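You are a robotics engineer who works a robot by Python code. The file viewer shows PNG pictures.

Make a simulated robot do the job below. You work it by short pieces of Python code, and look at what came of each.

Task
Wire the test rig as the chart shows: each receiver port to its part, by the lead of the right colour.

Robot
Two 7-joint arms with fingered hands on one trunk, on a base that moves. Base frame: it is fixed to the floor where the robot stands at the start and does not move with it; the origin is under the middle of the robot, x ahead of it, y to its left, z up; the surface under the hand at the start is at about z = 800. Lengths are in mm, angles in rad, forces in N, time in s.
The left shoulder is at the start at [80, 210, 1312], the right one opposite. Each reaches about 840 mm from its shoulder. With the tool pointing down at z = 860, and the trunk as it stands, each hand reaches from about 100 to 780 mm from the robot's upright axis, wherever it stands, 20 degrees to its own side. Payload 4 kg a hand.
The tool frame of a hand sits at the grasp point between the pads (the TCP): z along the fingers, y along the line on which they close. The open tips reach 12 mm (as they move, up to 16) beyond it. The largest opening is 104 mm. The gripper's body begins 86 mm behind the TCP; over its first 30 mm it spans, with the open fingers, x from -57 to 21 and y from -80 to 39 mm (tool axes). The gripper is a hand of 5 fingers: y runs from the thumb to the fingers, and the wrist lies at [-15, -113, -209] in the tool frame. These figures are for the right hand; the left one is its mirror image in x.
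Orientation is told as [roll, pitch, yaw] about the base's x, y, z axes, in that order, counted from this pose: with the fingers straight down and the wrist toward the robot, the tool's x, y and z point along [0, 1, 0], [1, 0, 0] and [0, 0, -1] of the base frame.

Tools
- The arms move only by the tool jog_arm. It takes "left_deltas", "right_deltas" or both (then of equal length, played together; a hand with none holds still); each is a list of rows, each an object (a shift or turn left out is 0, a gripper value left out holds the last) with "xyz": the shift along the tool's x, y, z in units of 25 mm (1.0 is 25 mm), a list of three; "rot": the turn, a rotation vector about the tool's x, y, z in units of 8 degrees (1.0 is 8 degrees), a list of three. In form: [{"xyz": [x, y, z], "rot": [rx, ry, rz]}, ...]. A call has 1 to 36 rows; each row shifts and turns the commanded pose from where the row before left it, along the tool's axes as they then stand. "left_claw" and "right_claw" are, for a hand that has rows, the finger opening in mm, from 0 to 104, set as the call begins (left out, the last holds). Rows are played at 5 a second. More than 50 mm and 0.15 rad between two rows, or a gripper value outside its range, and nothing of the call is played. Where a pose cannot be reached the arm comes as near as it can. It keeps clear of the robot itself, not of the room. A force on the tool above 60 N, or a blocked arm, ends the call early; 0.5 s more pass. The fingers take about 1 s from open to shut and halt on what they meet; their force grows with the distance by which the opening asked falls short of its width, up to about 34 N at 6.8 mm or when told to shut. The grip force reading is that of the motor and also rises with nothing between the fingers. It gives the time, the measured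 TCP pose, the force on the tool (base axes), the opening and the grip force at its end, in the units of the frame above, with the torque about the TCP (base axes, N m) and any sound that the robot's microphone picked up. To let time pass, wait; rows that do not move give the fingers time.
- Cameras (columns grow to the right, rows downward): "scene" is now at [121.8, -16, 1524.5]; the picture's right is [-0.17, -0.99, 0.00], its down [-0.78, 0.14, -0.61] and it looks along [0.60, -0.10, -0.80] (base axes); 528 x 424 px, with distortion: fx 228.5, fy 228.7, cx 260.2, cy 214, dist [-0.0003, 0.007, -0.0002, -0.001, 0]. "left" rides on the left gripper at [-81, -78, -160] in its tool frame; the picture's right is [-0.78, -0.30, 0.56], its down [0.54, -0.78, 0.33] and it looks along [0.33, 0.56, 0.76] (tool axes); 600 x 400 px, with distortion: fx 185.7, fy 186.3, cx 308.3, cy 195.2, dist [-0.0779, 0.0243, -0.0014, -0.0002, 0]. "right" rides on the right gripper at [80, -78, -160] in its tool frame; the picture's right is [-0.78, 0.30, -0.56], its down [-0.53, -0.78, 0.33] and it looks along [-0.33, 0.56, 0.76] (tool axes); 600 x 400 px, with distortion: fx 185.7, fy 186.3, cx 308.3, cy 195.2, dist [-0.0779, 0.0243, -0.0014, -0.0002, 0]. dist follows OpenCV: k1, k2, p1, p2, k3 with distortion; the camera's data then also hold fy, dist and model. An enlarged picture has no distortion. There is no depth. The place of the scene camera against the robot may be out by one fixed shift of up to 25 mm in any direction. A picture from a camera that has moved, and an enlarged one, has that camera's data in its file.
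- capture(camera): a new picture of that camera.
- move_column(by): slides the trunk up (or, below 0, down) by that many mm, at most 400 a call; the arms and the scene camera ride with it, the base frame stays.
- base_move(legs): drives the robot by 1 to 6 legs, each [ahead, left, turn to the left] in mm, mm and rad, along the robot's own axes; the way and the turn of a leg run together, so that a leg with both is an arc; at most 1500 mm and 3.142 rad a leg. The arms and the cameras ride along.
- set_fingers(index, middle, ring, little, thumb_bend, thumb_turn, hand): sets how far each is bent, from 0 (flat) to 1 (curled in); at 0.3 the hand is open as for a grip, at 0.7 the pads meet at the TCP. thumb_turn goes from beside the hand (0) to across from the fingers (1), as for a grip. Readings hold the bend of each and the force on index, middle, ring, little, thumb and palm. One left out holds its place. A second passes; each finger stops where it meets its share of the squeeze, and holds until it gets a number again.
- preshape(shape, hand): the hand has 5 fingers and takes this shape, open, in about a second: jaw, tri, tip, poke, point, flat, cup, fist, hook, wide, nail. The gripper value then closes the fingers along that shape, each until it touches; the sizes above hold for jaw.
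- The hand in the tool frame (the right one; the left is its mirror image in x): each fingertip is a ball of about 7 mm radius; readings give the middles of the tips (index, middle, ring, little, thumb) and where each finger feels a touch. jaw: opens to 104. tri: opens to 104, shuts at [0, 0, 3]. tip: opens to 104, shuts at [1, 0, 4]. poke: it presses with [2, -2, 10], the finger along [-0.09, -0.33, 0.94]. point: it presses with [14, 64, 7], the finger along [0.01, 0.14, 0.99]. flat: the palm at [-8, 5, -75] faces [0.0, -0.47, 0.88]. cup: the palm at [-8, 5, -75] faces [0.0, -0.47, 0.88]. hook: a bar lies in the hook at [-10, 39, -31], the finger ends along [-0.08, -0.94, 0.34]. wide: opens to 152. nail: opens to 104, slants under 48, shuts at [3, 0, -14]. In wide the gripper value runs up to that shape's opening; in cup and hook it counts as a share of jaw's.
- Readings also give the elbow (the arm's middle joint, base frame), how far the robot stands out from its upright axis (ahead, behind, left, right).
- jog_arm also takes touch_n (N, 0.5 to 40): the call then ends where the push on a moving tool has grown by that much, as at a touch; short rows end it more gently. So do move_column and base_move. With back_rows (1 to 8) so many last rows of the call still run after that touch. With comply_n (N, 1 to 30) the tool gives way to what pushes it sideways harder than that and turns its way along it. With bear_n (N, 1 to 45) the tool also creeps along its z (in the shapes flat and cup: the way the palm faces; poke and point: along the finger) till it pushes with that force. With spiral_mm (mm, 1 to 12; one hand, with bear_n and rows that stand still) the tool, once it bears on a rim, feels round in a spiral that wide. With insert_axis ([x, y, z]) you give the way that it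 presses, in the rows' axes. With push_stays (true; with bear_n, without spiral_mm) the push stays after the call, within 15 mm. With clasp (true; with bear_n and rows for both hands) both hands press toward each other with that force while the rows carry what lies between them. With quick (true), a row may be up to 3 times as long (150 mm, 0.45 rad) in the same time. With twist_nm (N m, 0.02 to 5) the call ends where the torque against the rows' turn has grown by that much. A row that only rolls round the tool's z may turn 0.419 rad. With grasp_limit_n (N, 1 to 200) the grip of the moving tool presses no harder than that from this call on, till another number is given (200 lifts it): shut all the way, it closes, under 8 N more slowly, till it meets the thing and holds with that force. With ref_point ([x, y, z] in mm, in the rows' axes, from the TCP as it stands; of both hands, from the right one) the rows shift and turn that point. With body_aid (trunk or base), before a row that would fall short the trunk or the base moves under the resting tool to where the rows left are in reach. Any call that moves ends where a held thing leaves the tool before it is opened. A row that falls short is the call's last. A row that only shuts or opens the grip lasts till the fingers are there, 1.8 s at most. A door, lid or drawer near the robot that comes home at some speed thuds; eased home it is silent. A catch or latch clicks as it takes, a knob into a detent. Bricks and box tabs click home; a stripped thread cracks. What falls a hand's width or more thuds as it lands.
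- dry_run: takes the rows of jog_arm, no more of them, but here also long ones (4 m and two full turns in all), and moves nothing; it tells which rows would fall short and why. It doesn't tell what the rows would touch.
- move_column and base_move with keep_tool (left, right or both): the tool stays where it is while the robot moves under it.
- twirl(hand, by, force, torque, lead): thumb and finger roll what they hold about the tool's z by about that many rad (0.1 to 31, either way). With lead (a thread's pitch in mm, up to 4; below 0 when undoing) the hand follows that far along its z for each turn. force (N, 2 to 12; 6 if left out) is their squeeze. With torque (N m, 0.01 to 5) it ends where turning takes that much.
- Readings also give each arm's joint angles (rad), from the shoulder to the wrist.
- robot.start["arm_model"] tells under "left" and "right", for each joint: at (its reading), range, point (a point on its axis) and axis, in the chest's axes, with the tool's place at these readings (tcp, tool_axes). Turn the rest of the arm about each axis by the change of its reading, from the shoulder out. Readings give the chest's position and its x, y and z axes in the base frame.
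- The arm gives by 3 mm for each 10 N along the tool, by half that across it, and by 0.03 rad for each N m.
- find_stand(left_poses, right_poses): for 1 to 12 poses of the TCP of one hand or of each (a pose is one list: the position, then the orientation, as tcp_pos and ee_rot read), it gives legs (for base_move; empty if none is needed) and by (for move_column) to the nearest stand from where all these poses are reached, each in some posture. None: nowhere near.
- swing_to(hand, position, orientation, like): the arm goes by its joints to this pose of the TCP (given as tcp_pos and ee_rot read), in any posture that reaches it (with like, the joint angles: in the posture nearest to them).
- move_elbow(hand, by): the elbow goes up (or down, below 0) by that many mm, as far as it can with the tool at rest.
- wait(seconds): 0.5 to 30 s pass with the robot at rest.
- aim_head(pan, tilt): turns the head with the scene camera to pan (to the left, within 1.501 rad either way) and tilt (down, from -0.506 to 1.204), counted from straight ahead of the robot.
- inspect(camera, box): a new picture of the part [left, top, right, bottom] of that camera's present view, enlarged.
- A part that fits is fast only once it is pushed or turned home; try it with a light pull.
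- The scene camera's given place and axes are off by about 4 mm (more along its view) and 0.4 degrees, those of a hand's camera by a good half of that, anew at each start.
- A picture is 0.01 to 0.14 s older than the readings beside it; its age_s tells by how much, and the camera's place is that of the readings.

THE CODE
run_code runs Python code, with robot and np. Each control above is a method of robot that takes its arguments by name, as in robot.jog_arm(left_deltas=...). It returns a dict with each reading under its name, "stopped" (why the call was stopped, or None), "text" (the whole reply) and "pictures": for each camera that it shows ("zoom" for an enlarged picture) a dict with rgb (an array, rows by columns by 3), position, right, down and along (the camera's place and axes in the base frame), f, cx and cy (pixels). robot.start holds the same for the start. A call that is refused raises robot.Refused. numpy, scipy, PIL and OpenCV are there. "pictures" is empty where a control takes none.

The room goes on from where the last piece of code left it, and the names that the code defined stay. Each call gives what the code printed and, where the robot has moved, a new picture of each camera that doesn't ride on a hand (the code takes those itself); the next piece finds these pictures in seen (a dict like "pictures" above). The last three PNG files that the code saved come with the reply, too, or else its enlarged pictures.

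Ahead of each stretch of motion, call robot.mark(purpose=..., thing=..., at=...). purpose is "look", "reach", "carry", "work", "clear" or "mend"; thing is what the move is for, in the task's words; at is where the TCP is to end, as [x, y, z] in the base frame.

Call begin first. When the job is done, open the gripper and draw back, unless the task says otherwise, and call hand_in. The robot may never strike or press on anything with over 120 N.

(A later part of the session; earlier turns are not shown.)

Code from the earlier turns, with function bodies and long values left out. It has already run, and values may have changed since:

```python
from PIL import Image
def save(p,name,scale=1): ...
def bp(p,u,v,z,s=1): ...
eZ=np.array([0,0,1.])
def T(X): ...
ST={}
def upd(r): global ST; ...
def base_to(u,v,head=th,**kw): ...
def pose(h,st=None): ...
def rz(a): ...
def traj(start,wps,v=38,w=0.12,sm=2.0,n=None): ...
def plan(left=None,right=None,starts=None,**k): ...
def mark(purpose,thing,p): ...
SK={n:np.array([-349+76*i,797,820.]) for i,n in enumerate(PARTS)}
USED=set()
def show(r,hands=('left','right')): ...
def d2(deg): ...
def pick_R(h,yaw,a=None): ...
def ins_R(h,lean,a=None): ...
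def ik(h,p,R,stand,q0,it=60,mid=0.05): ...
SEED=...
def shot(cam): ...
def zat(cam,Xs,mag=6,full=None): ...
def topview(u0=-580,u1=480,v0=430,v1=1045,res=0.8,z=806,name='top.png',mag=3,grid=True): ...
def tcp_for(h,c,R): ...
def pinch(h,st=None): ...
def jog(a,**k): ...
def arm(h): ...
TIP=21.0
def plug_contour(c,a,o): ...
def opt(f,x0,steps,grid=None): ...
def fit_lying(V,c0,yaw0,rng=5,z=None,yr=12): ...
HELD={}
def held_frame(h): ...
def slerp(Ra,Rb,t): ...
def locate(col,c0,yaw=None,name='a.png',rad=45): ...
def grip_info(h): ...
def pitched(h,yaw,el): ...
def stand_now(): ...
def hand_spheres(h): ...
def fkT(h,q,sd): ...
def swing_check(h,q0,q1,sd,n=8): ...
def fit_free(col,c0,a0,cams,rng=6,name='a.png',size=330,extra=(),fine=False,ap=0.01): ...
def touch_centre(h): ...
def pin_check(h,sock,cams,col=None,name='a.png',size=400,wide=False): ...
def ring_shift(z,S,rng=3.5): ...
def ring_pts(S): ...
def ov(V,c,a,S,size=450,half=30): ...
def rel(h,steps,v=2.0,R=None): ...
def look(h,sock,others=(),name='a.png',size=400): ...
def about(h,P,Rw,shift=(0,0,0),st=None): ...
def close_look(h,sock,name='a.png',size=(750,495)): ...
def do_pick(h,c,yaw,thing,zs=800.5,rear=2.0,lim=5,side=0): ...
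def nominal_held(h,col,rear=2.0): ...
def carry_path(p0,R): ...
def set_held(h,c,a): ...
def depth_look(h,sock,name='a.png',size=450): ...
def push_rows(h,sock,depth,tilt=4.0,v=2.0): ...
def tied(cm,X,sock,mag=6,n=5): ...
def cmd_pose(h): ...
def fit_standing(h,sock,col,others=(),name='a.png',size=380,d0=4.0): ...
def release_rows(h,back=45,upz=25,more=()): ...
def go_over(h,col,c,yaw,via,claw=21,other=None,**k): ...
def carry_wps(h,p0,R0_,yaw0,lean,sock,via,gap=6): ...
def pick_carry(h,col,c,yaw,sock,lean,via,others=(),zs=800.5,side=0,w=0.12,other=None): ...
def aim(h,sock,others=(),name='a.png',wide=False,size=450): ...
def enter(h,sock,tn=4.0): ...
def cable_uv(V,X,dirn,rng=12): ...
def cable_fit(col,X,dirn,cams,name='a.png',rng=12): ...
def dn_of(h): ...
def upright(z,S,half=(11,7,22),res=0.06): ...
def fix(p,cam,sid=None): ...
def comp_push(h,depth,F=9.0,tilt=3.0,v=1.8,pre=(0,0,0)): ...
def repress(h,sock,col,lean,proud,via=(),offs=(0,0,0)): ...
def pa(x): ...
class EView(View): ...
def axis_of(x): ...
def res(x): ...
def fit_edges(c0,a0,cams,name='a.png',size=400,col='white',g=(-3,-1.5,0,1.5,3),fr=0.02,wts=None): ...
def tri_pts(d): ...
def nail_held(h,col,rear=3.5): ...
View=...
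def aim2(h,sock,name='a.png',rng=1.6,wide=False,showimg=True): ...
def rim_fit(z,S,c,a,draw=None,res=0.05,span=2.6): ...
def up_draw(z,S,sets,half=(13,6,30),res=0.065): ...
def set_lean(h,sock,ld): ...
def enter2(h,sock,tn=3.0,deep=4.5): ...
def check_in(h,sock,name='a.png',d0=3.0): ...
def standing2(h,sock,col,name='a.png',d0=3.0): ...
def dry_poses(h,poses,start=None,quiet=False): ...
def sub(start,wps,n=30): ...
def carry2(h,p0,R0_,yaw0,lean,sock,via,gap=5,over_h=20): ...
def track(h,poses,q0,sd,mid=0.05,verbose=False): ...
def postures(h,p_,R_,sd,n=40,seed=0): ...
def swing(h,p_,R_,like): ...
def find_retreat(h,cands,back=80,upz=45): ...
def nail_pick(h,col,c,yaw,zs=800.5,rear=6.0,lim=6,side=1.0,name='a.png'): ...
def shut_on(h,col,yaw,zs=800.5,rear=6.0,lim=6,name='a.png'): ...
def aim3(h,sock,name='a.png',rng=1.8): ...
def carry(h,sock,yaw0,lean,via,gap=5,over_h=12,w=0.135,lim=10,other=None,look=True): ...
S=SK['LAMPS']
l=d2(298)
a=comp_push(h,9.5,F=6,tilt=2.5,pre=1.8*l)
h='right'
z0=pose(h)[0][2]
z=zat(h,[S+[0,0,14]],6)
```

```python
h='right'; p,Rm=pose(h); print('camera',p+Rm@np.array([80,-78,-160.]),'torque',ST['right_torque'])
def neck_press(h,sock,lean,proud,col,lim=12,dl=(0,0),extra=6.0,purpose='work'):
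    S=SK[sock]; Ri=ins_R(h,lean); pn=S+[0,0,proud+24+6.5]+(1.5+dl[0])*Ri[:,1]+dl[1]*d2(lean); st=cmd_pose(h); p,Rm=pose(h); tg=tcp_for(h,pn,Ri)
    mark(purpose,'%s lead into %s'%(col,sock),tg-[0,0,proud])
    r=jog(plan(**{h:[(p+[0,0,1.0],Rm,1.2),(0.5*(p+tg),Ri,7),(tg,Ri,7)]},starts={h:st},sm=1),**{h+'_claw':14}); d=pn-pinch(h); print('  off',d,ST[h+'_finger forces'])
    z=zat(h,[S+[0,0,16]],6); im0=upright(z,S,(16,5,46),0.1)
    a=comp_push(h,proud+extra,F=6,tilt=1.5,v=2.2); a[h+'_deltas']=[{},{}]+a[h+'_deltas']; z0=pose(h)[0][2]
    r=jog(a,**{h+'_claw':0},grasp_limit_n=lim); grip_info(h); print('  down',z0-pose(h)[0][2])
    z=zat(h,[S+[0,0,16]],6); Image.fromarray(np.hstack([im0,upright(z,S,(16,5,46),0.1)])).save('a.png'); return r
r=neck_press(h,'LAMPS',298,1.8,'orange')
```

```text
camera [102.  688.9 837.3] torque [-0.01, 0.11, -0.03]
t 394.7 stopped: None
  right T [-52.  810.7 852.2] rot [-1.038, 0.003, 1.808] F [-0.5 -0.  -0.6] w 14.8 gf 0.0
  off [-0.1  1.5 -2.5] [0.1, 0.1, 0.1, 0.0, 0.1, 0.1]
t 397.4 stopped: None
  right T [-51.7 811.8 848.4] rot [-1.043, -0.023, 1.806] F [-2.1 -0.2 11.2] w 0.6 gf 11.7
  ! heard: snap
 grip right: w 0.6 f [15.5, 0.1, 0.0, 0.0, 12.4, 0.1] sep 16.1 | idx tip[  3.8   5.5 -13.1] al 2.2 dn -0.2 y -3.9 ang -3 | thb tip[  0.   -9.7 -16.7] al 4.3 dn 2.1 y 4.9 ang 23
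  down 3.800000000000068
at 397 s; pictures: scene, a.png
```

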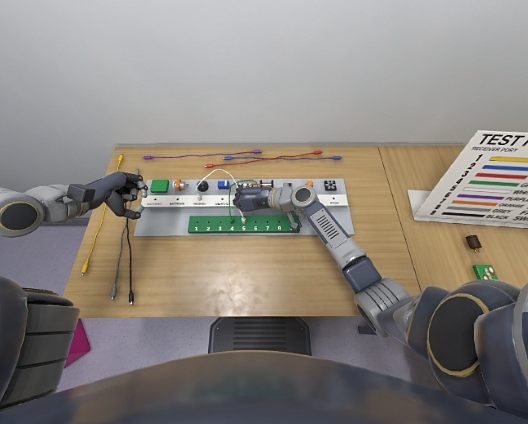

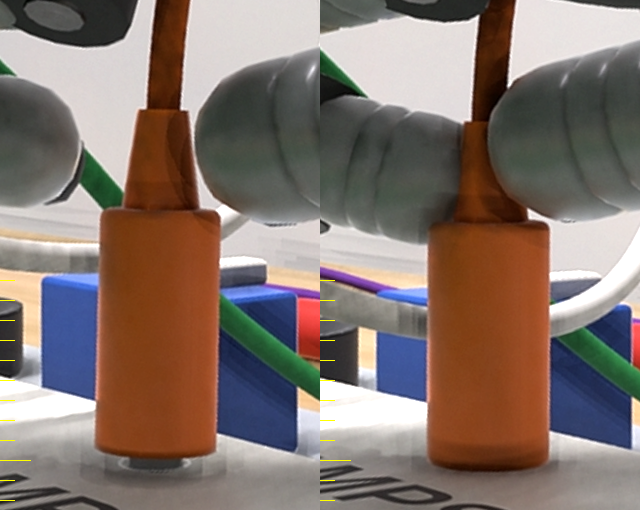

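```python
USED.add('LAMPS'); h='right'; Rm=pose(h)[1]
c_=[[(np.array([120,720,985.]),slerp(Rm,Rs_,0.35),34),(np.array(p_,float),Rs_,40)] for p_,Rs_ in [([330,830,1030],pitched(h,215,-35)),([330,800,1030],pitched(h,240,-50))]]
ar,end=find_retreat(h,c_,back=85,upz=35); print(end[0],len(ar['right_deltas']))
mark('clear','orange lead in LAMPS',end[0]); r=jog(ar,right_claw=21); arm(h)
topview(-300,460,430,940,0.7)
```

```text
[ 330.  830. 1030.] 25
t 402.8 stopped: None
  right T [ 331.1  829.1 1028.5] rot [-0.083, 0.001, 0.351] F [0.  0.2 0.2] w 22.0 gf 0.1
  right q [0.84, 0.71, -0.53, 1.58, 0.8, -1.64, -0.69] elbow [ 359.3  496.  1055.2]
at 403 s; pictures: scene, top.png
```

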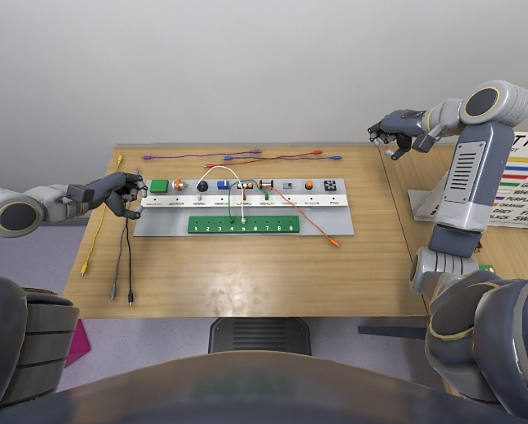

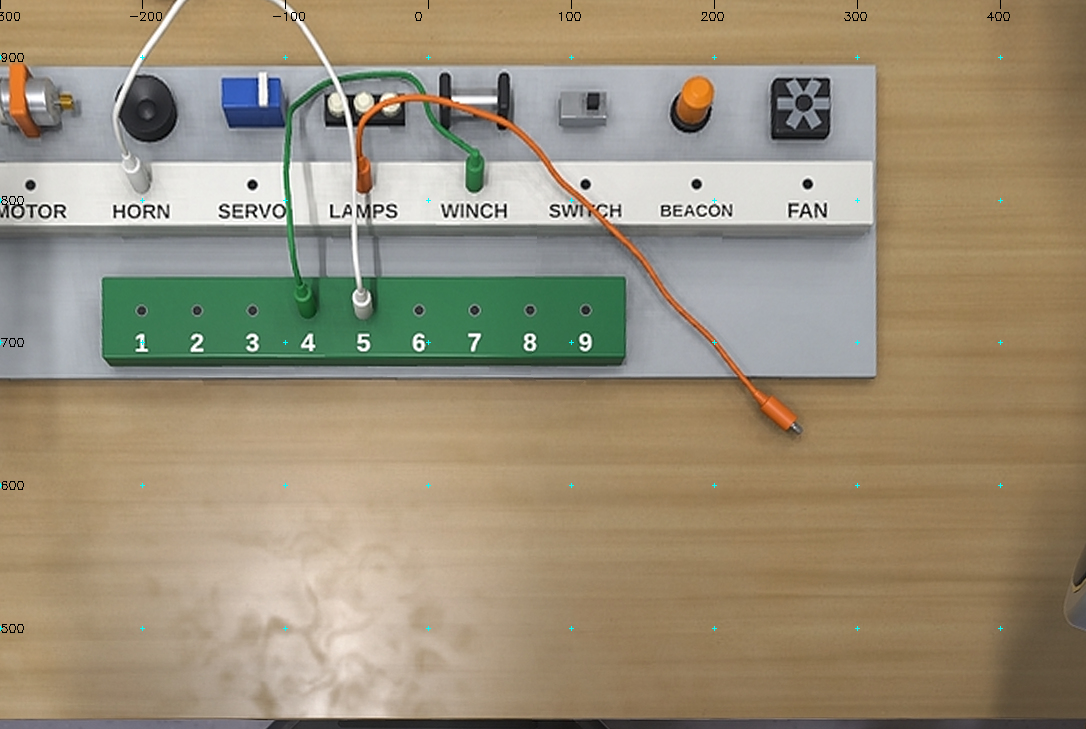

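```python
def plan_pick(h,col,c,yaw,sock,lean,via,rear=6,zs=800.5,hover=36,sd=None,n=40,top=4):
    sd=sd or stand_now(); R=pick_R(h,yaw); p0=tcp_for(h,np.r_[c[:2]-rear*d2(yaw)[:2],zs+8.3],R); nail_held(h,col,rear); hv=p0+[0,0,hover]
    ps=traj((hv,R),[(p0,R)])+traj((p0,R),carry2(h,p0,R,yaw,lean,sock,via),w=0.14); out=[]; qn=np.array(ST[h+'_joint angles'])
    for q,m,E in postures(h,hv,R,sd,n):
        tr=track(h,ps,q,sd,mid=0); e=max(t[1] for t in tr); mm=min(t[2] for t in tr)
        if e<3: out.append((mm,q,E,tr[-1][0],tr[-1][4],np.abs(q-qn).max()))
    out.sort(key=lambda o:-min(o[0],0.45)+0.1*o[5]+0.0005*(o[2][2]-1000))
    for o in out[:top]: print('  m %.2f'%o[0],np.round(o[1],2).tolist(),'elbow',np.round(o[2]),'->',np.round(o[3],2).tolist(),np.round(o[4]),'far %.1f'%o[5])
    print('  carry rows',len(ps)-3); return hv,R,out
cn,yn=locate('orange',[245,651],-44,'a.png'); ANG=64.0
viaN=[([225,680,880],0.1,-12),([160,790,950],0.35,-35),([95,860,965],0.65,-58),([48,790,945],0.9,-80),([34,725,905],1,-90,26)]
hv,R,out=plan_pick('left','orange',cn,yn,'P7',-65,viaN)
swing_check('left',ST['left_joint angles'],out[0][1],stand_now())
```

```text
orange at [244.8 650.6 806.8] yaw -39.8 score 0.49
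  m 0.81 [-0.5, 0.4, -0.57, 1.17, 0.41, -0.76, 0.4] elbow [-169.  480. 1011.] -> [0.13, -0.21, -0.93, 1.47, -1.42, -0.56, 0.14] [-215.  311. 1003.] far 2.1
  m 0.80 [-1.05, 0.36, 0.25, 1.17, 0.29, -0.83, 0.13] elbow [-129.  427. 1006.] -> [-0.88, -0.11, -0.13, 1.47, -1.28, -0.74, 0.2] [-250.  356.  998.] far 2.7
  m 0.37 [-0.15, 0.65, -1.34, 1.17, 0.54, -0.62, 0.82] elbow [-200.  565. 1052.] -> [0.15, 0.76, -2.2, 1.47, -0.57, -1.41, 0.75] [-256.  597. 1084.] far 1.8
  m 0.00 [1.51, -0.73, -1.66, 1.17, -0.03, -0.89, -0.48] elbow [ -12.  355. 1069.] -> [0.99, 0.2, -2.24, 1.47, -1.12, -0.92, 0.3] [-277.  414. 1002.] far 2.5
  carry rows 23
   tcp [-272.  679. 1014.] low 1002 elbow [-496.  359. 1377.] wrist [-372.  566. 1198.]
   tcp [-189.  760. 1045.] low 1031 elbow [-504.  435. 1322.] wrist [-320.  643. 1207.]
   tcp [ -92.  814. 1085.] low 1068 elbow [-481.  510. 1265.] wrist [-251.  698. 1219.]
   tcp [   1.  843. 1121.] low 1103 elbow [-432.  569. 1209.] wrist [-180.  732. 1228.]
   tcp [  84.  852. 1137.] low 1118 elbow [-365.  603. 1156.] wrist [-111.  748. 1226.]
   tcp [ 155.  844. 1119.] low 1100 elbow [-293.  608. 1108.] wrist [ -46.  749. 1204.]
   tcp [ 213.  813. 1057.] low 1040 elbow [-230.  583. 1067.] wrist [  14.  732. 1160.]
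   tcp [249. 750. 956.] low 942 elbow [-186.  537. 1034.] wrist [  63.  694. 1094.]
   tcp [243. 652. 831.] low 819 elbow [-169.  480. 1011.] wrist [  90.  632. 1012.]
at 403 s; pictures: a.png
```

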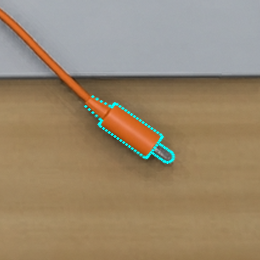

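```python
h='left'; p0=hv-[0,0,36]; Rm=pose(h)[1]
ap=[(np.array([0,650,1000.]),slerp(Rm,R,0.6),42),(hv+[-25,0,50],R,42),(hv-[0,0,12],R,18)]
wc=carry2(h,p0,R,yn,-65,'P7',viaN)
print(len(traj(pose(h),ap))); dry_poses(h,sub(pose(h),ap,12)+[(p0,R)]+sub((p0,R),wc,23))
swing_check('left',ST['left_joint angles'],out[2][1],stand_now())
```

```text
19
 dry: every row is in reach
   tcp [-272.  679. 1014.] low 1002 elbow [-496.  359. 1377.] wrist [-372.  566. 1198.]
   tcp [-216.  739. 1018.] low 1005 elbow [-504.  423. 1333.] wrist [-337.  629. 1191.]
   tcp [-147.  786. 1022.] low 1008 elbow [-492.  487. 1287.] wrist [-286.  680. 1183.]
   tcp [ -68.  816. 1022.] low 1008 elbow [-460.  543. 1242.] wrist [-224.  717. 1173.]
   tcp [  12.  827. 1014.] low 999 elbow [-412.  586. 1198.] wrist [-156.  738. 1158.]
   tcp [ 90. 817. 993.] low 978 elbow [-355.  610. 1155.] wrist [ -85.  741. 1135.]
   tcp [160. 785. 956.] low 941 elbow [-296.  613. 1117.] wrist [ -17.  724. 1104.]
   tcp [214. 729. 901.] low 888 elbow [-242.  597. 1082.] wrist [  44.  688. 1062.]
   tcp [243. 652. 831.] low 819 elbow [-200.  565. 1052.] wrist [  90.  632. 1012.]
at 403 s; pictures: scene
```

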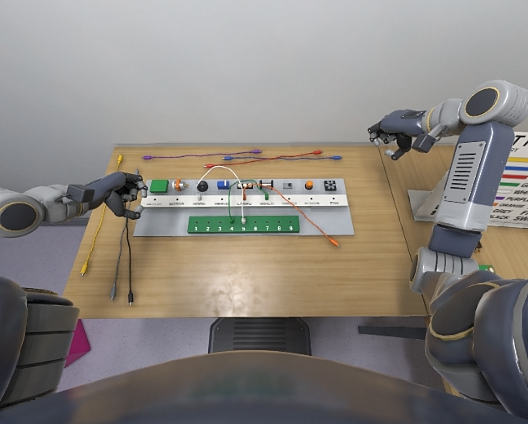

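```python
def pick2(h,col,c,yaw,zs=800.5,rear=6.0,side=1.0,name='a.png'):
    V=View(zat(h,[c],5),col); c2,y2,sc=fit_lying(V,c,yaw,5,z=zs+6.2,yr=6); print('  hand camera',c2,'%.1f score %.2f'%(y2,sc),'pinch',pinch(h))
    if name: Image.fromarray(V.overlay(c2,d2(y2),330,45)).save('c.png')
    if np.linalg.norm((c2-c)[:2])>7 or sc<0.2: return None
    R=pick_R(h,y2); g=c2-rear*d2(y2)+side*R[:,1]; g[2]=zs+9.3; w_=[(tcp_for(h,g,R),R,4.5)]
    if pinch(h)[2]>g[2]+13: w_=[(tcp_for(h,g+[0,0,11],R),R,9)]+w_
    mark('reach',col+' lead',tcp_for(h,g,R)); r=robot.jog_arm(**plan(**{h:w_},sm=1,w=0.13)); upd(r); print(' down: pinch',pinch(h),r[h+'_finger forces'],r.get(h+'_touch'))
    if r['stopped'] or max(r[h+'_finger forces'])>3.0: show(r,[h]); return None
    return y2 if shut_on(h,col,y2,zs,rear,name=name) else None
a=plan(left=ap); mark('reach','orange lead',ap[-1][0]); r=jog(a,left_claw=21); arm(h); print(pose(h)[0]-ap[-1][0])
y2=pick2(h,'orange',cn,yn) if not r['stopped'] and np.linalg.norm(pose(h)[0]-ap[-1][0])<8 else None; print(y2)
```

```text
t 408.0 stopped: None
  left T [242.8 651.  816.9] rot [-0.451, 0.005, -0.956] F [-0.  -0.3  0. ] w 22.1 gf 0.0
  left q [-0.12, 0.82, -1.67, 1.16, 0.55, -0.49, 1.13] elbow [-197.6  608.  1088.9]
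[-0.6 -1.1 -1.9]
  hand camera [246.6 648.6 806.7] -40.4 score 0.39 pinch [239.6 653.3 830.9]
 down: pinch [242.8 653.6 811.5] [1.7, 0.0, 0.1, 0.0, 0.0, 0.1] [[1.4, 28.0, -11.3], None, None, None, None]
 on table: pinch [242.8 653.7 811.4] [3.4, 0.1, 0.0, 0.0, 0.0, 0.0] [[1.7, 26.6, -9.6], None, None, None, None]
None
at 410 s; pictures: scene, c.png
```

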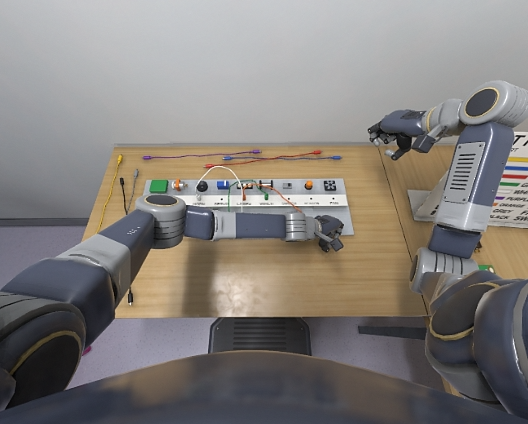

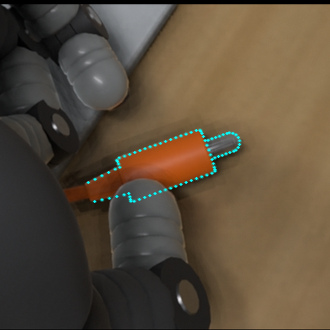

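```python
h='left'; y2=-40.4; R=pick_R(h,y2); g=np.array([246.6,648.6,809.0])-5.5*d2(y2)-6.5*R[:,1]
r=jog(plan(left=[(tcp_for(h,g+[0,0,1.5],R),R,4),(tcp_for(h,g,R),R,3)],starts={h:cmd_pose(h)},sm=1)); print(pinch(h),r['left_finger forces'],r.get('left_touch'))
ok=max(r['left_finger forces'])<3 and shut_on(h,'orange',y2,rear=5); print(ok)
```

```text
t 411.1 stopped: None
  left T [241.5 645.  796.6] rot [-0.451, -0.005, -0.955] F [1.5 0.5 4.9] w 22.5 gf 0.2
[238.2 647.2 810.6] [6.0, 0.1, 0.0, 0.0, 0.1, 0.0] [[3.0, 35.0, -13.0], None, None, None, None]
False
at 411 s; pictures: scene
```

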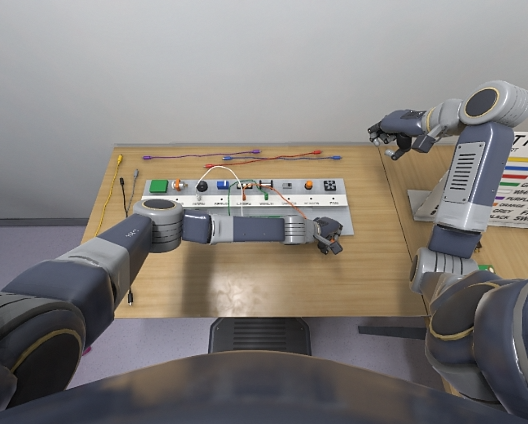

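```python
h='left'; g2=g-4.0*R[:,1]+[0,0,0.3]
r=jog(plan(left=[(tcp_for(h,g2+[0,0,1.0],R),R,3),(tcp_for(h,g2,R),R,2)],starts={h:cmd_pose(h)},sm=1),left_claw=15); print(pinch(h),r['left_finger forces'],r.get('left_touch'))
V=View(zat(h,[g2],5),'orange'); c2,y3,sc=fit_lying(V,g2+5*d2(y2)+[0,0,0],y2,5,z=806.7,yr=18); print(c2,y3,sc,'rear',(c2-pinch(h))@d2(y2),'side',(c2-pinch(h))@R[:,1]); Image.fromarray(V.overlay(c2,d2(y3),330,45)).save('c.png')
ok=max(r['left_finger forces'])<3 and abs(y3-y2)<20 and 0<(c2-pinch(h))@d2(y2)<9.5 and shut_on(h,'orange',y2,rear=5); print(ok)
```

```text
t 412.2 stopped: None
  left T [239.7 641.8 795.8] rot [-0.447, 0.006, -0.965] F [-0.8  1.3  1.8] w 12.4 gf 5.0
[236.6 644.2 809.8] [3.9, 0.0, 0.0, 0.1, 3.8, 0.0] [[0.1, 6.7, -11.0], None, None, None, [-2.2, -5.0, -11.3]]
[240.8 642.9 806.7] -41.48751873528511 0.32869087900807764 rear 3.9969568232539756 side 1.7766484043607986
False
at 412 s; pictures: scene, c.png
```

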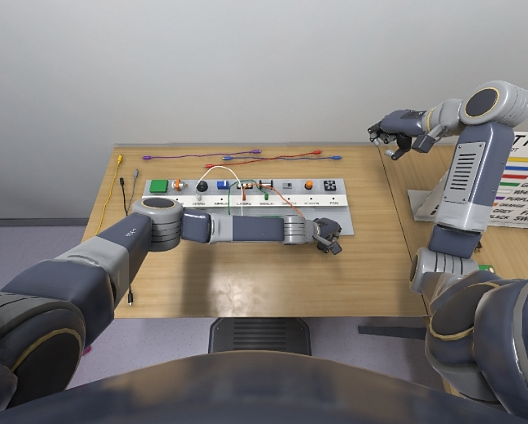

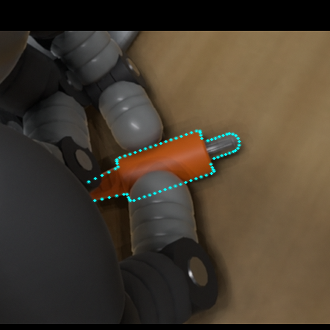

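```python
def shut_on(h,col,yaw,zs=800.5,rear=6.0,lim=6,name='a.png',claw=None):
    dn=(pose(h)[1].T@-eZ).tolist(); k={} if claw is None else {h+'_claw':claw}
    r=robot.jog_arm(**{h+'_deltas':[{}]*2},**k,bear_n=3,insert_axis=dn); upd(r); print(' on table: pinch',pinch(h),r[h+'_finger forces'],r.get(h+'_touch'))
    if pinch(h)[2]>zs+10.5: return False
    r=robot.jog_arm(**{h+'_deltas':[{}]*4,h+'_claw':0},grasp_limit_n=lim,bear_n=3,insert_axis=dn); upd(r); print(' shut: pinch',pinch(h)); grip_info(h)
    if r[h+'_finger forces'][0]<2 or r[h+'_grip_width']<3: return False
    c0=pinch(h)+rear*d2(yaw); V=EView(zat(h,[c0],5),col); c4,y4,sc=fit_lying(V,c0,yaw,3.4,z=zs+6.4,yr=6); rr=(c4-pinch(h))@d2(y4); print('  held: rear %.1f yaw off %.1f score %.2f'%(rr,y4-yaw,sc))
    if name: Image.fromarray(V.overlay(c4,d2(y4),330,40)).save(name)
    nail_held(h,col,rr+1.0); HELD[h]['c']=HELD[h]['c']+(3.0-np.clip(dn_of(h)*1.2,1.5,3.5))*held_frame(h)[1]
    return True
ok=shut_on(h,'orange',y2,rear=4,claw=18); print(ok)
if ok: ok=carry(h,'P7',y2,-65,viaN); save(zat('scene',[[30,780,840]],3.5),'b.png',1.3)
```

```text
on table: pinch [236.5 644.  809.9] [0.1, 0.0, 1.9, 0.1, 0.1, 0.0] [None, None, [34.1, 25.4, -27.2], None, None]
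 shut: pinch [236.1 643.7 809. ]
 grip left: w 6.8 f [6.1, 0.1, 0.3, 0.1, 5.4, 0.1] sep 22.2 | idx tip[ -4.   9. -14.] al 0.5 dn 2.6 y -5.2 ang 26 | thb tip[ -2.4 -13.1 -15.4] al 2.2 dn 2.6 y 5.9 ang 24 | finger2 touch [32.3, 18.0, -29.0]
  held: rear 3.5 yaw off -5.5 score 0.50
True
 rows 23
t 420.5 stopped: None
  left T [ 29.6 726.7 846.4] rot [1.111, -0.005, -1.398] F [-0.3 -0.1  0.1] w 5.3 gf 4.6
 grip left: w 5.3 f [5.1, 0.0, 0.0, 0.0, 4.8, 0.1] sep 22.2 | idx tip[ -4.1   8.7 -12.7] al -0.4 dn 0.5 y -4.3 ang 7 | thb tip[ -1.4 -13.2 -15. ] al 3.1 dn 1.8 y 5.0 ang 20
  left q [-0.07, 0.97, -2.37, 1.47, -0.3, -1.52, 1.03] elbow [-200.2  643.  1133.3]
  off target [ 0.8  1.  -2.6]
  tie [-1.8 -0.4 -0.7] score 0.45
  fit along,side,lean side,lean depth [-0.7  0.2 -4.1  0. ] score 0.59 | tip - socket: side -0.4 depth 0.9 up 3.2 pin leans side -3.7 depth -0.2
  rim: face 12.6 lean -11.2 score 0.47
  tip - socket: side -0.4 depth -3.8 up 3.6; lever 25.0
at 420 s; pictures: scene, a.png, b.png
```

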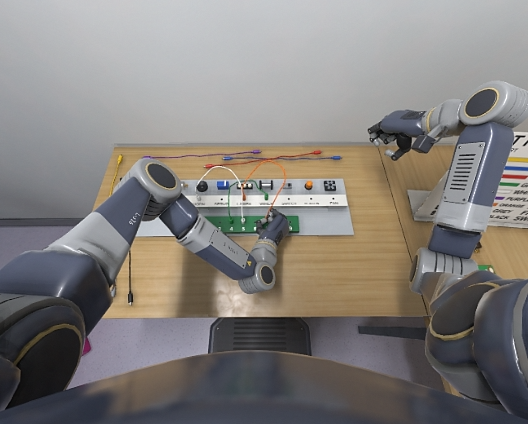

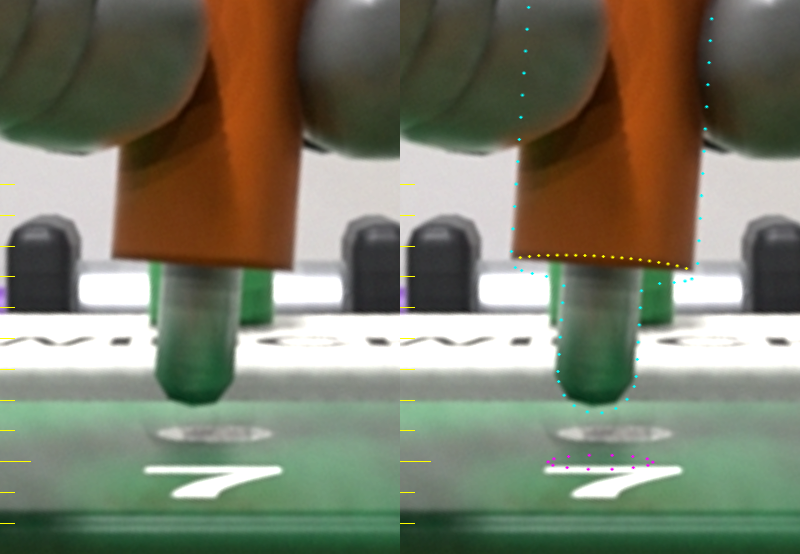

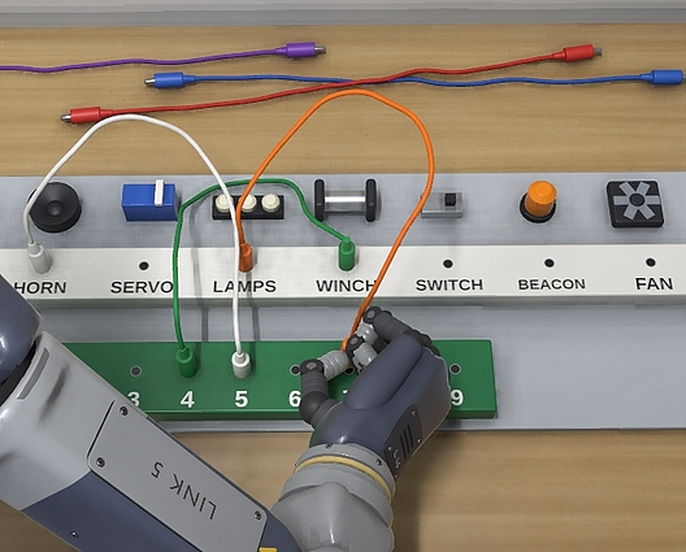

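```python
h='left'; S=SK['P7']; z=zat(h,[S+[0,0,10]],6); im=upright(z,S,(10,3,17),0.025).astype(float); im=np.clip((im/255)**0.7*255,0,255).astype(np.uint8); Image.fromarray(im).save('a.png'); print(T(z['position'])-S)
```

```text
[  -0.8 -177.5   23.6]
at 420 s; pictures: a.png
```

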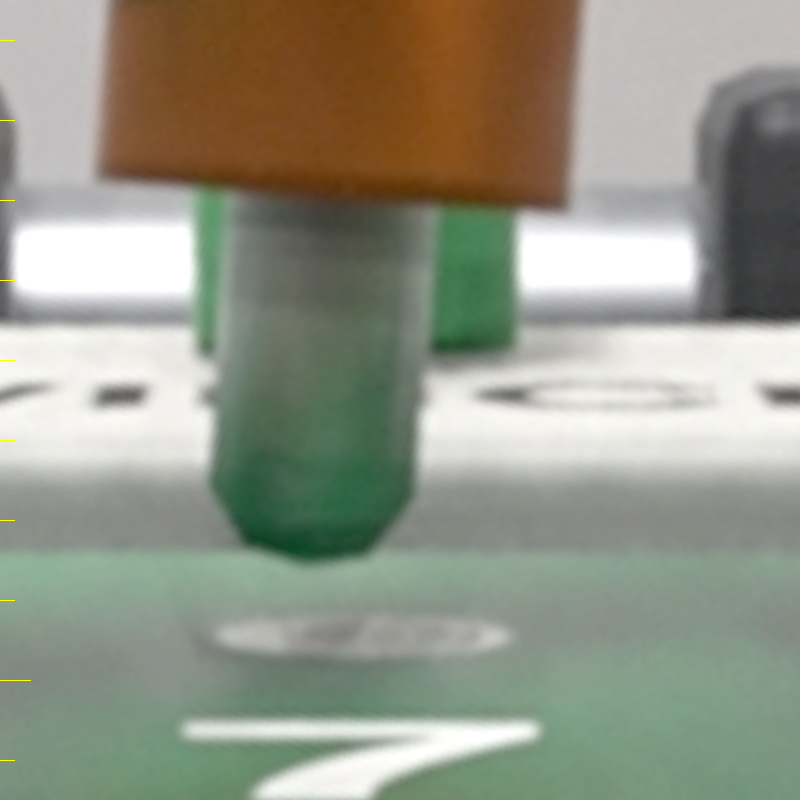

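```python
def ring_fit2(z,S,pr=(0,0.9),rng=(2.6,2.0),sides_only=False):
    V=View(z,'black'); o=V.o; e1=np.cross(S-o,eZ); e1/=np.linalg.norm(e1); e2=np.cross(eZ,e1); M=V.maps(0.8)[...,:3]
    ph=np.radians(np.r_[-50:41:10,140:231:10] if sides_only else np.arange(0,360,10)); C=np.outer(np.cos(ph),e1)+np.outer(np.sin(ph),e2); sn=(o-S)[2]/np.linalg.norm(o-S)
    N=np.outer(np.cos(ph)*sn,e1)+np.outer(np.sin(ph),eZ); N/=np.linalg.norm(N,axis=1)[:,None]; dn_=0.16+0.2*np.abs(N@e1)[:,None]; best=[]
    for u_ in pr[0]+np.arange(-rng[0],rng[0]+.01,0.13):
        for w_ in pr[1]+np.arange(-rng[1],rng[1]+.01,0.08):
            X=S+u_*e1+w_*eZ+3.72*C; d=V.samp(M,V.pr(X-dn_*N))-V.samp(M,V.pr(X+dn_*N)); m=d.mean(0); m/=np.linalg.norm(m)+1e-9; e=d@m; e=e/(np.abs(e)+14)
            q=[e[k].mean() for k in ((C@e1>0.75),(C@e1<-0.75),(C@e2>0.3),(C@e2<-0.3))]
            best.append((0.5*np.mean(q)+0.5*min(q)-0.03*(w_-pr[1])**2-0.01*(u_-pr[0])**2,u_,w_))
    sc,u_,w_=max(best); return u_*e1+w_*eZ,sc,(u_,w_)
print(ring_fit2(z,S,(-1.4,0.9)))
H=HELD[h]; e1,e2=H['e']; H['tie']=-0.93*e1+1.1*eZ; set_lean(h,'P7',-3.0); H['off']=-1.3*e1-0.4*e2+2.0*eZ
r=enter2(h,'P7',tn=3.0)
z=zat(h,[S+[0,0,14]],6); print(ring_fit2(z,S,(-1.4,0.9),sides_only=True)); Image.fromarray(upright(z,S,(16,5,40),0.08)).save('a.png')
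```

```text
(array([-0.9,  0. ,  1.1]), np.float64(0.6101410392168749), (np.float64(-0.8800000000000026), np.float64(1.140000000000002)))
  tip - socket: side -0.4 depth -0.4 up 3.2; lever 24.6
t 422.4 stopped: stopped in row 6 (left hand): the force on the tool changed by as much as was asked; the commanded pose now lies on the row's line, as far along as the tool got
  left T [ 29.8 726.7 842.6] rot [1.085, -0.058, -1.398] F [-0.5 -0.1  2.9] w 5.9 gf 6.4
 grip left: w 5.9 f [6.5, 0.0, 0.0, 0.0, 6.8, 0.0] sep 21.7 | idx tip[ -4.1   8.7 -12.7] al -0.2 dn 2.0 y -4.3 ang 25 | thb tip[ -2.  -12.7 -15.4] al 3.8 dn 2.5 y 4.4 ang 30
  in by 1.8, moved [ 0.2  0.1 -3.8] planned [-0.1 -0.8 -6.6]
(array([-0.4,  0. , -1.1]), np.float64(0.6616887871081502), (np.float64(-0.360000000000003), np.float64(-1.1)))
at 422 s; pictures: scene, a.png
```

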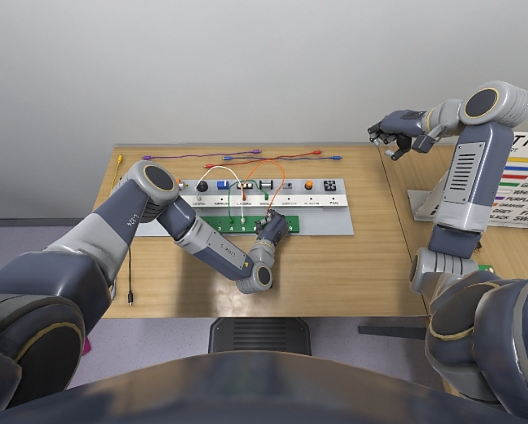

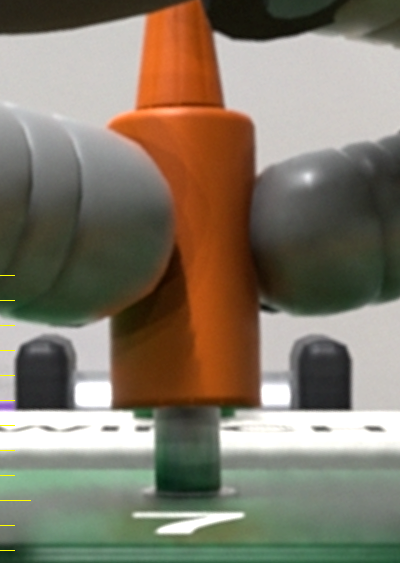

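```python
def start_push(h,sock,lean,tn=5.5):
    z0=pose(h)[0][2]; r=jog(comp_push(h,8.0,F=6,tilt=2.5,pre=1.2*d2(lean),v=2.0),touch_n=tn,grasp_limit_n=10); grip_info(h); print('  down',z0-pose(h)[0][2])
    return look_in(h,sock)
def look_in(h,sock,name='c.png'):
    H=HELD[h]; S=SK[sock]; z=zat(h,[S+[0,0,14]],6); V=EView(z,H['col']); e1,e2=H['e']
    def pa(x): a=-eZ+np.radians(x[2])*e1; a/=np.linalg.norm(a); return S+x[1]*e1-(TIP-x[0])*a,a
    def f(x,mm):
        c,a=pa(x); P,N,K=plug_contour(c,a,V.o); t=(P-c)@a; k=(t>-12.5)&(t<13.5); sig=max(0.8,mm*z['f']/np.linalg.norm(c-V.o)); M=V.maps(sig); uv=V.pr(P[k]); nn=V.pr(P[k]+0.1*N[k])-uv; nn/=np.linalg.norm(nn,axis=1)[:,None]+1e-9
        e=np.linalg.norm(V.samp(M,uv-nn*sig)[:,:3]-V.samp(M,uv+nn*sig)[:,:3],axis=1); return np.mean(e/(e+20))
    x,sc=opt(f,[3,H['tie']@e1,0],[.7,.5,2],[np.arange(-3,4.1,1),np.arange(-2,2.1,1),[-5,0,5]]); c,a=pa(x)
    pr=9-x[0]-H['tie'][2]; print('  seen: proud %.1f side %.1f pin leans %.1f score %.2f'%(pr,x[1]-H['tie']@e1,x[2],sc))
    Image.fromarray(up_draw(z,S,[(plug_contour(c,a,V.o)[0],(0,255,255))],(16,5,40),0.1)).save(name); return pr
def neck_press(h,sock,lean,proud,col,lim=12,dl=(0,0),extra=6.5,purpose='work'):
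    S=SK[sock]; Ri=ins_R(h,lean); pn=S+[0,0,proud+24+6.0]+(1.5+dl[0])*Ri[:,1]+dl[1]*d2(lean); st=cmd_pose(h); p,Rm=pose(h); tg=tcp_for(h,pn,Ri)
    mark(purpose,'%s lead into %s'%(col,sock),tg-[0,0,proud])
    r=jog(plan(**{h:[(p+[0,0,0.6],Rm,0.5),(0.5*(p+tg),Ri,7),(tg,Ri,7)]},starts={h:st},sm=1),**{h+'_claw':18}); d=pn-pinch(h); print('  off',d,ST[h+'_finger forces'])
    z=zat(h,[S+[0,0,16]],6); im0=upright(z,S,(16,5,46),0.1); d=np.clip(d*0.6,-1.5,1.5)
    a=comp_push(h,proud+extra,F=6,tilt=1.5,v=2.4); a[h+'_deltas']=[{'xyz':(pose(h)[1].T@d/25).tolist()},{},{}]+a[h+'_deltas']; z0=pose(h)[0][2]
    r=jog(a,**{h+'_claw':0},grasp_limit_n=lim); grip_info(h); print('  down',z0-pose(h)[0][2])
    z=zat(h,[S+[0,0,16]],6); Image.fromarray(np.hstack([im0,upright(z,S,(16,5,46),0.1)])).save('a.png'); return r
h='left'; pr=start_push(h,'P7',-65)
if 0<pr<7.3: r=neck_press(h,'P7',-65,pr,'orange')
```

```text
t 423.9 stopped: stopped in row 5 (left hand): the force on the tool changed by as much as was asked; the commanded pose now lies on the row's line, as far along as the tool got
  left T [ 28.9 725.3 838.6] rot [1.084, -0.088, -1.396] F [ 0.  -0.8  1.4] w 5.3 gf 10.4
 grip left: w 5.3 f [10.1, 0.1, 0.0, 0.0, 10.0, 0.0] sep 22.1 | idx tip[ -4.1   8.7 -12.7] al -0.7 dn 3.4 y -4.4 ang 38 | thb tip[ -1.6 -13.1 -15.3] al 4.3 dn 4.1 y 6.1 ang 34
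  down 4.0
  seen: proud 4.1 side 0.7 pin leans 2.1 score 0.61
t 426.2 stopped: None
  left T [ 26.9 728.8 851.9] rot [1.119, -0.013, -1.39] F [-0.3 -0.1  0.5] w 18.3 gf 0.0
  off [ 0.8 -0.2  0.7] [0.0, 0.0, 0.1, 0.1, 0.0, 0.1]
t 429.3 stopped: None
  left T [ 26.5 728.6 847.5] rot [1.117, -0.04, -1.387] F [ 0.6 -1.8 11.6] w 5.4 gf 12.1
  ! heard: snap
 grip left: w 5.4 f [13.0, 0.0, 0.1, 0.0, 10.1, 0.0] sep 18.1 | idx tip[ -3.7   6.7 -14.7] al 4.2 dn 0.5 y -2.4 ang 12 | thb tip[ -0.9 -11.1 -16.4] al 6.2 dn 1.7 y 4.1 ang 22
  down 4.399999999999977
at 429 s; pictures: scene, c.png, a.png
```

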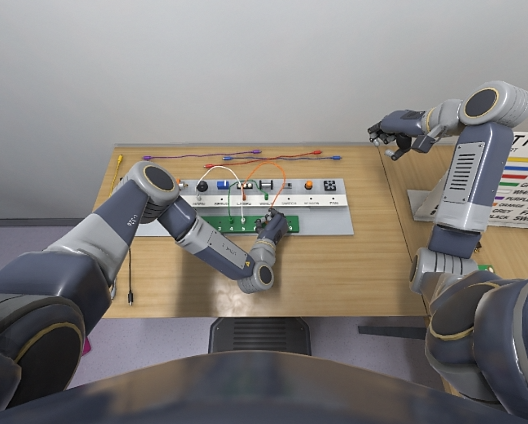

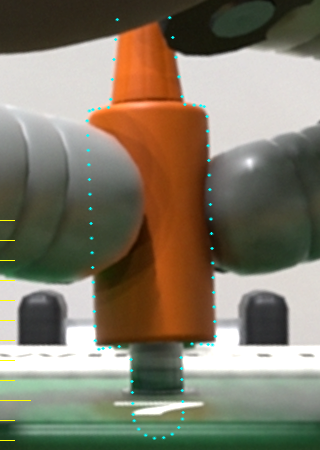

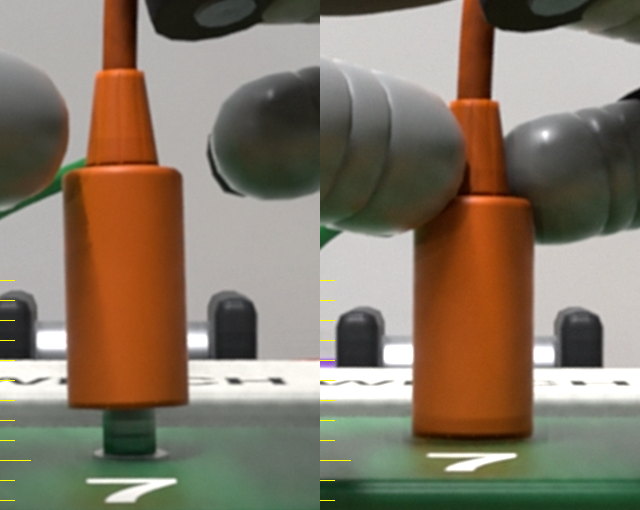

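```python
USED.add('P7'); ANG=60.0
s=fix(shot('scene'),'scene'); z=fix(robot.inspect(camera='scene',box=[0,180,120,270])['pictures']['zoom'],'scene'); save(z,'a.png',1.5); Zw=z
z2=zat('right',[[200,1040,800]],3); save(z2,'b.png',1.5); save(shot('right'),'c.png',1.5)
```

```text
at 429 s; pictures: a.png, b.png, c.png
```

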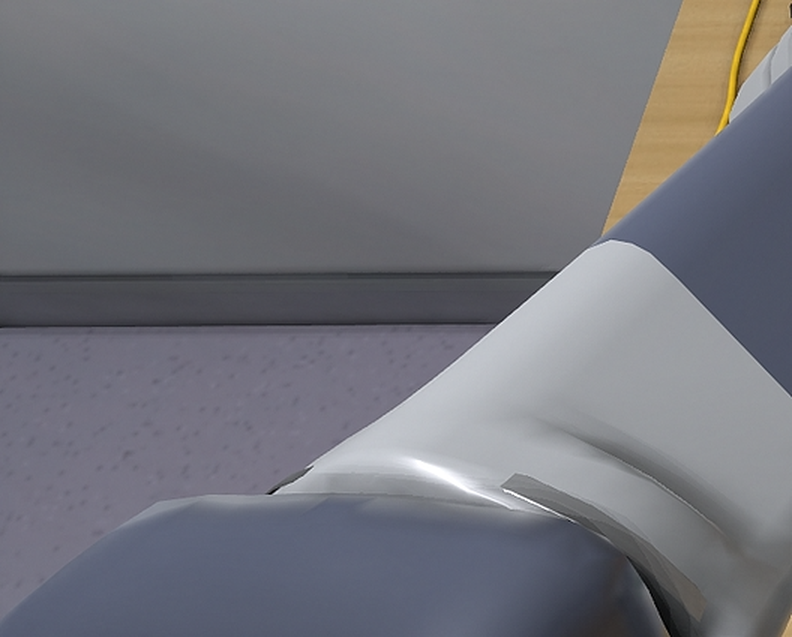

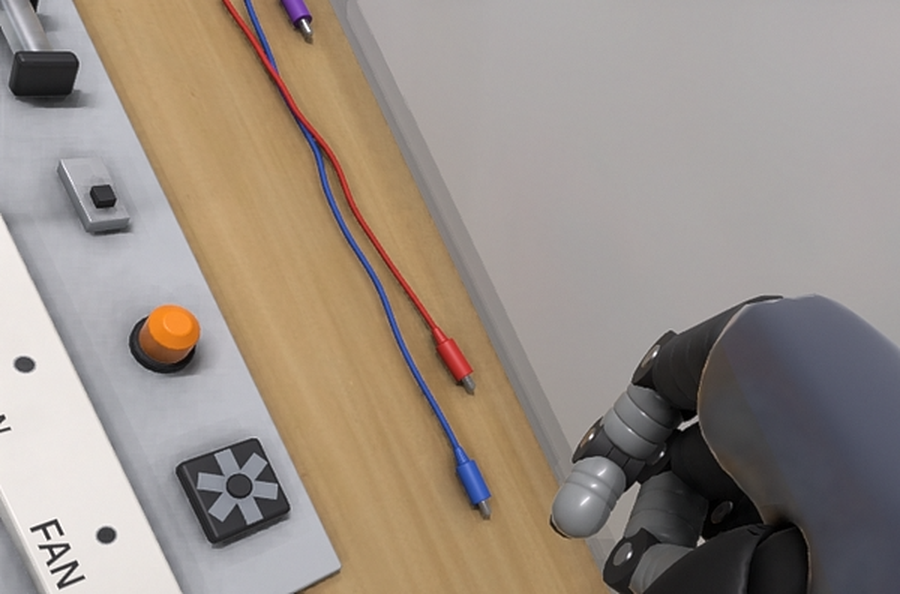

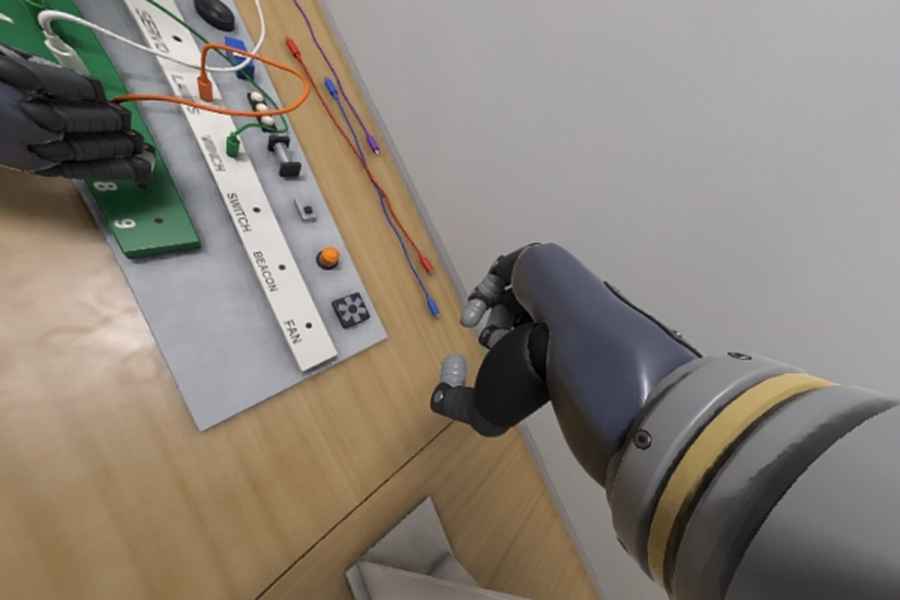

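```python
for q in ((20,326),(470,324)): print('wall foot',T(bp(Zw,q[0],q[1],0,1.5)))
for q in ((20,276),(540,272)): print('skirting top at z=80/100',T(bp(Zw,q[0],q[1],80,1.5)),T(bp(Zw,q[0],q[1],100,1.5)))
for q in ((330,5),(545,470)): print('table edge',T(bp(z2,q[0],q[1],800.5,1.5)))
for q in ((357,5),(565,460)): print('shadow edge',T(bp(z2,q[0],q[1],800.5,1.5)))
```

```text
wall foot [-1799.3  1057.      0. ]
wall foot [-1325.6  1056.4     0. ]
skirting top at z=80/100 [-1729.   1077.8    80. ] [-1704.5  1068.5   100. ]
skirting top at z=80/100 [-1203.4  1079.     80. ] [-1186.3  1069.7   100. ]
table edge [  -8.1 1050.   800.5]
table edge [ 317.5 1046.4  800.5]
shadow edge [  -9.4 1071.4  800.5]
shadow edge [ 317.6 1065.8  800.5]
at 429 s; pictures: none, as the robot has not moved
```

```python
cr,yr_=locate('red',[-183,951],187,'a.png')
def margin(h,p_,R_,sd):
    b=-1
    for s_ in SEED[h]:
        q,e,m,P=ik(h,p_,R_,sd,s_,40)
        if e<2: b=max(b,min(m.min(),0.6)); 
        if b>=0.45: break
    return b,P[5]
def pick_pose(h,c,yaw): R_=pick_R(h,yaw); return tcp_for(h,[c[0],c[1],808.5],R_),R_
def ins_pose(h,sock,lean): R_=ins_R(h,lean); return tcp_for(h,SK[sock]+[0,0,28],R_),R_
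def scan(jobs,us,vs,zs):
    for z_ in zs:
        for v_ in vs:
            for u_ in us:
                sd=(u_,v_,z_,0); ms=[margin(h,*pr_,sd) for h,pr_ in jobs]; print((u_,v_,z_),[round(m[0],2) for m in ms],'wrist ahead',[int(m[1][1]-v_) for m in ms])
jobs=[('right',pick_pose('right',cr,187)),('right',ins_pose('right','BATTERY',255)),('left',pick_pose('left',[10,950],15)),('left',ins_pose('left','P3',-60)),('right',pick_pose('right',[-117,988],184)),('right',ins_pose('right','SERVO',240))]
scan(jobs,(-200,-140),(320,350),(1296,1230))
print(ST['robot x, y, heading'],[k for k in ST if 'stand' in k or 'out' in k],[ST[k] for k in ST if 'stand' in k or 'out' in k])
```

```text
red at [-180.9  953.1  806.8] yaw 186.5 score 0.57
(-200, 320, 1296) [np.float64(0.52), 0.6, -1, 0.6, np.float64(0.29), 0.6] wrist ahead [534, 296, 464, 199, 562, 285]
(-140, 320, 1296) [np.float64(0.42), 0.6, np.float64(0.07), np.float64(0.48), np.float64(0.24), 0.6] wrist ahead [534, 296, 491, 199, 562, 285]
(-200, 350, 1296) [0.6, 0.6, -1, 0.6, np.float64(0.57), 0.6] wrist ahead [504, 266, 448, 169, 532, 255]
(-140, 350, 1296) [0.6, 0.6, np.float64(0.4), 0.6, np.float64(0.53), np.float64(0.5)] wrist ahead [504, 266, 461, 169, 532, 255]
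(-200, 320, 1230) [0.6, 0.6, np.float64(0.1), 0.6, 0.6, np.float64(0.47)] wrist ahead [534, 296, 491, 199, 562, 285]
(-140, 320, 1230) [0.6, 0.6, np.float64(0.54), np.float64(0.52), 0.6, 0.6] wrist ahead [534, 296, 491, 199, 562, 285]
(-200, 350, 1230) [0.6, 0.6, np.float64(0.41), 0.6, 0.6, 0.6] wrist ahead [504, 266, 461, 169, 532, 255]
(-140, 350, 1230) [0.6, 0.6, 0.6, 0.6, 0.6, np.float64(0.54)] wrist ahead [504, 266, 461, 169, 532, 255]
[295.0, -82.2, -0.261] ["left joints allow a turn about the tool's z of", 'stands out'] [[3.142, -1.92], [575.0, 270.0, 276.0, 437.0]]
at 429 s; pictures: a.png
```

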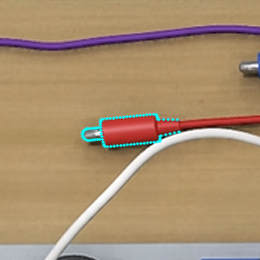

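```python
h='left'; Rm=pose(h)[1]; c_=[]
for (pl,Rl) in [([-400,760,1060],pitched('left',25,-5)),([-380,720,1060],pitched('left',10,-5))]:
    c_.append([(np.array([10,650,975.]),slerp(Rm,Rl,0.35),36),(np.array([-200,680,1040.]),slerp(Rm,Rl,0.7),42),(np.array(pl,float),Rl,42)])
al,end=find_retreat('left',c_); print(end[0],len(al['left_deltas']))
mark('clear','orange lead in port 7',end[0]); r=jog(al,left_claw=21); arm('left')
if not r['stopped']:
    mark('reach','red lead',pose('right')[0]+[-150,29,0]); r=base_to(-146,335); print(stand_now())
    cr,yr_=locate('red',cr,yr_,'a.png'); topview(-560,340,600,1060,0.7)
```

```text
[-400.  760. 1060.] 28
t 436.1 stopped: None
  left T [-400.4  761.8 1059.6] rot [-0.437, -0.004, 0.175] F [-0.7  0.2 -0.1] w 22.3 gf 0.0
  left q [1.68, 1.74, -1.89, 1.83, 1.6, -0.46, 0.74] elbow [-495.5  335.4 1346.1]
leg [ 28.6 150.2] 0.0026912707048392104
t 438.0 stopped: None
  left T [-551.8  790.5 1057.7] rot [-0.437, -0.002, 0.177] F [-0.2  0.5  0.4] w 22.3 gf 0.0
  right T [ 178.7  859.  1029.3] rot [-0.086, 0.002, 0.353] F [-0.2  0.6  0.8] w 22.0 gf 0.1
base [-145.5  332.2    0. ] -14.954198452914486
(np.float64(-150.3122343638845), np.float64(337.15538792479646), np.float64(1293.0), np.float64(-0.15419845291448506))
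  red at [-181.7  953.   806.8] yaw 186.5 score 0.54
at 438 s; pictures: scene, a.png, top.png
```

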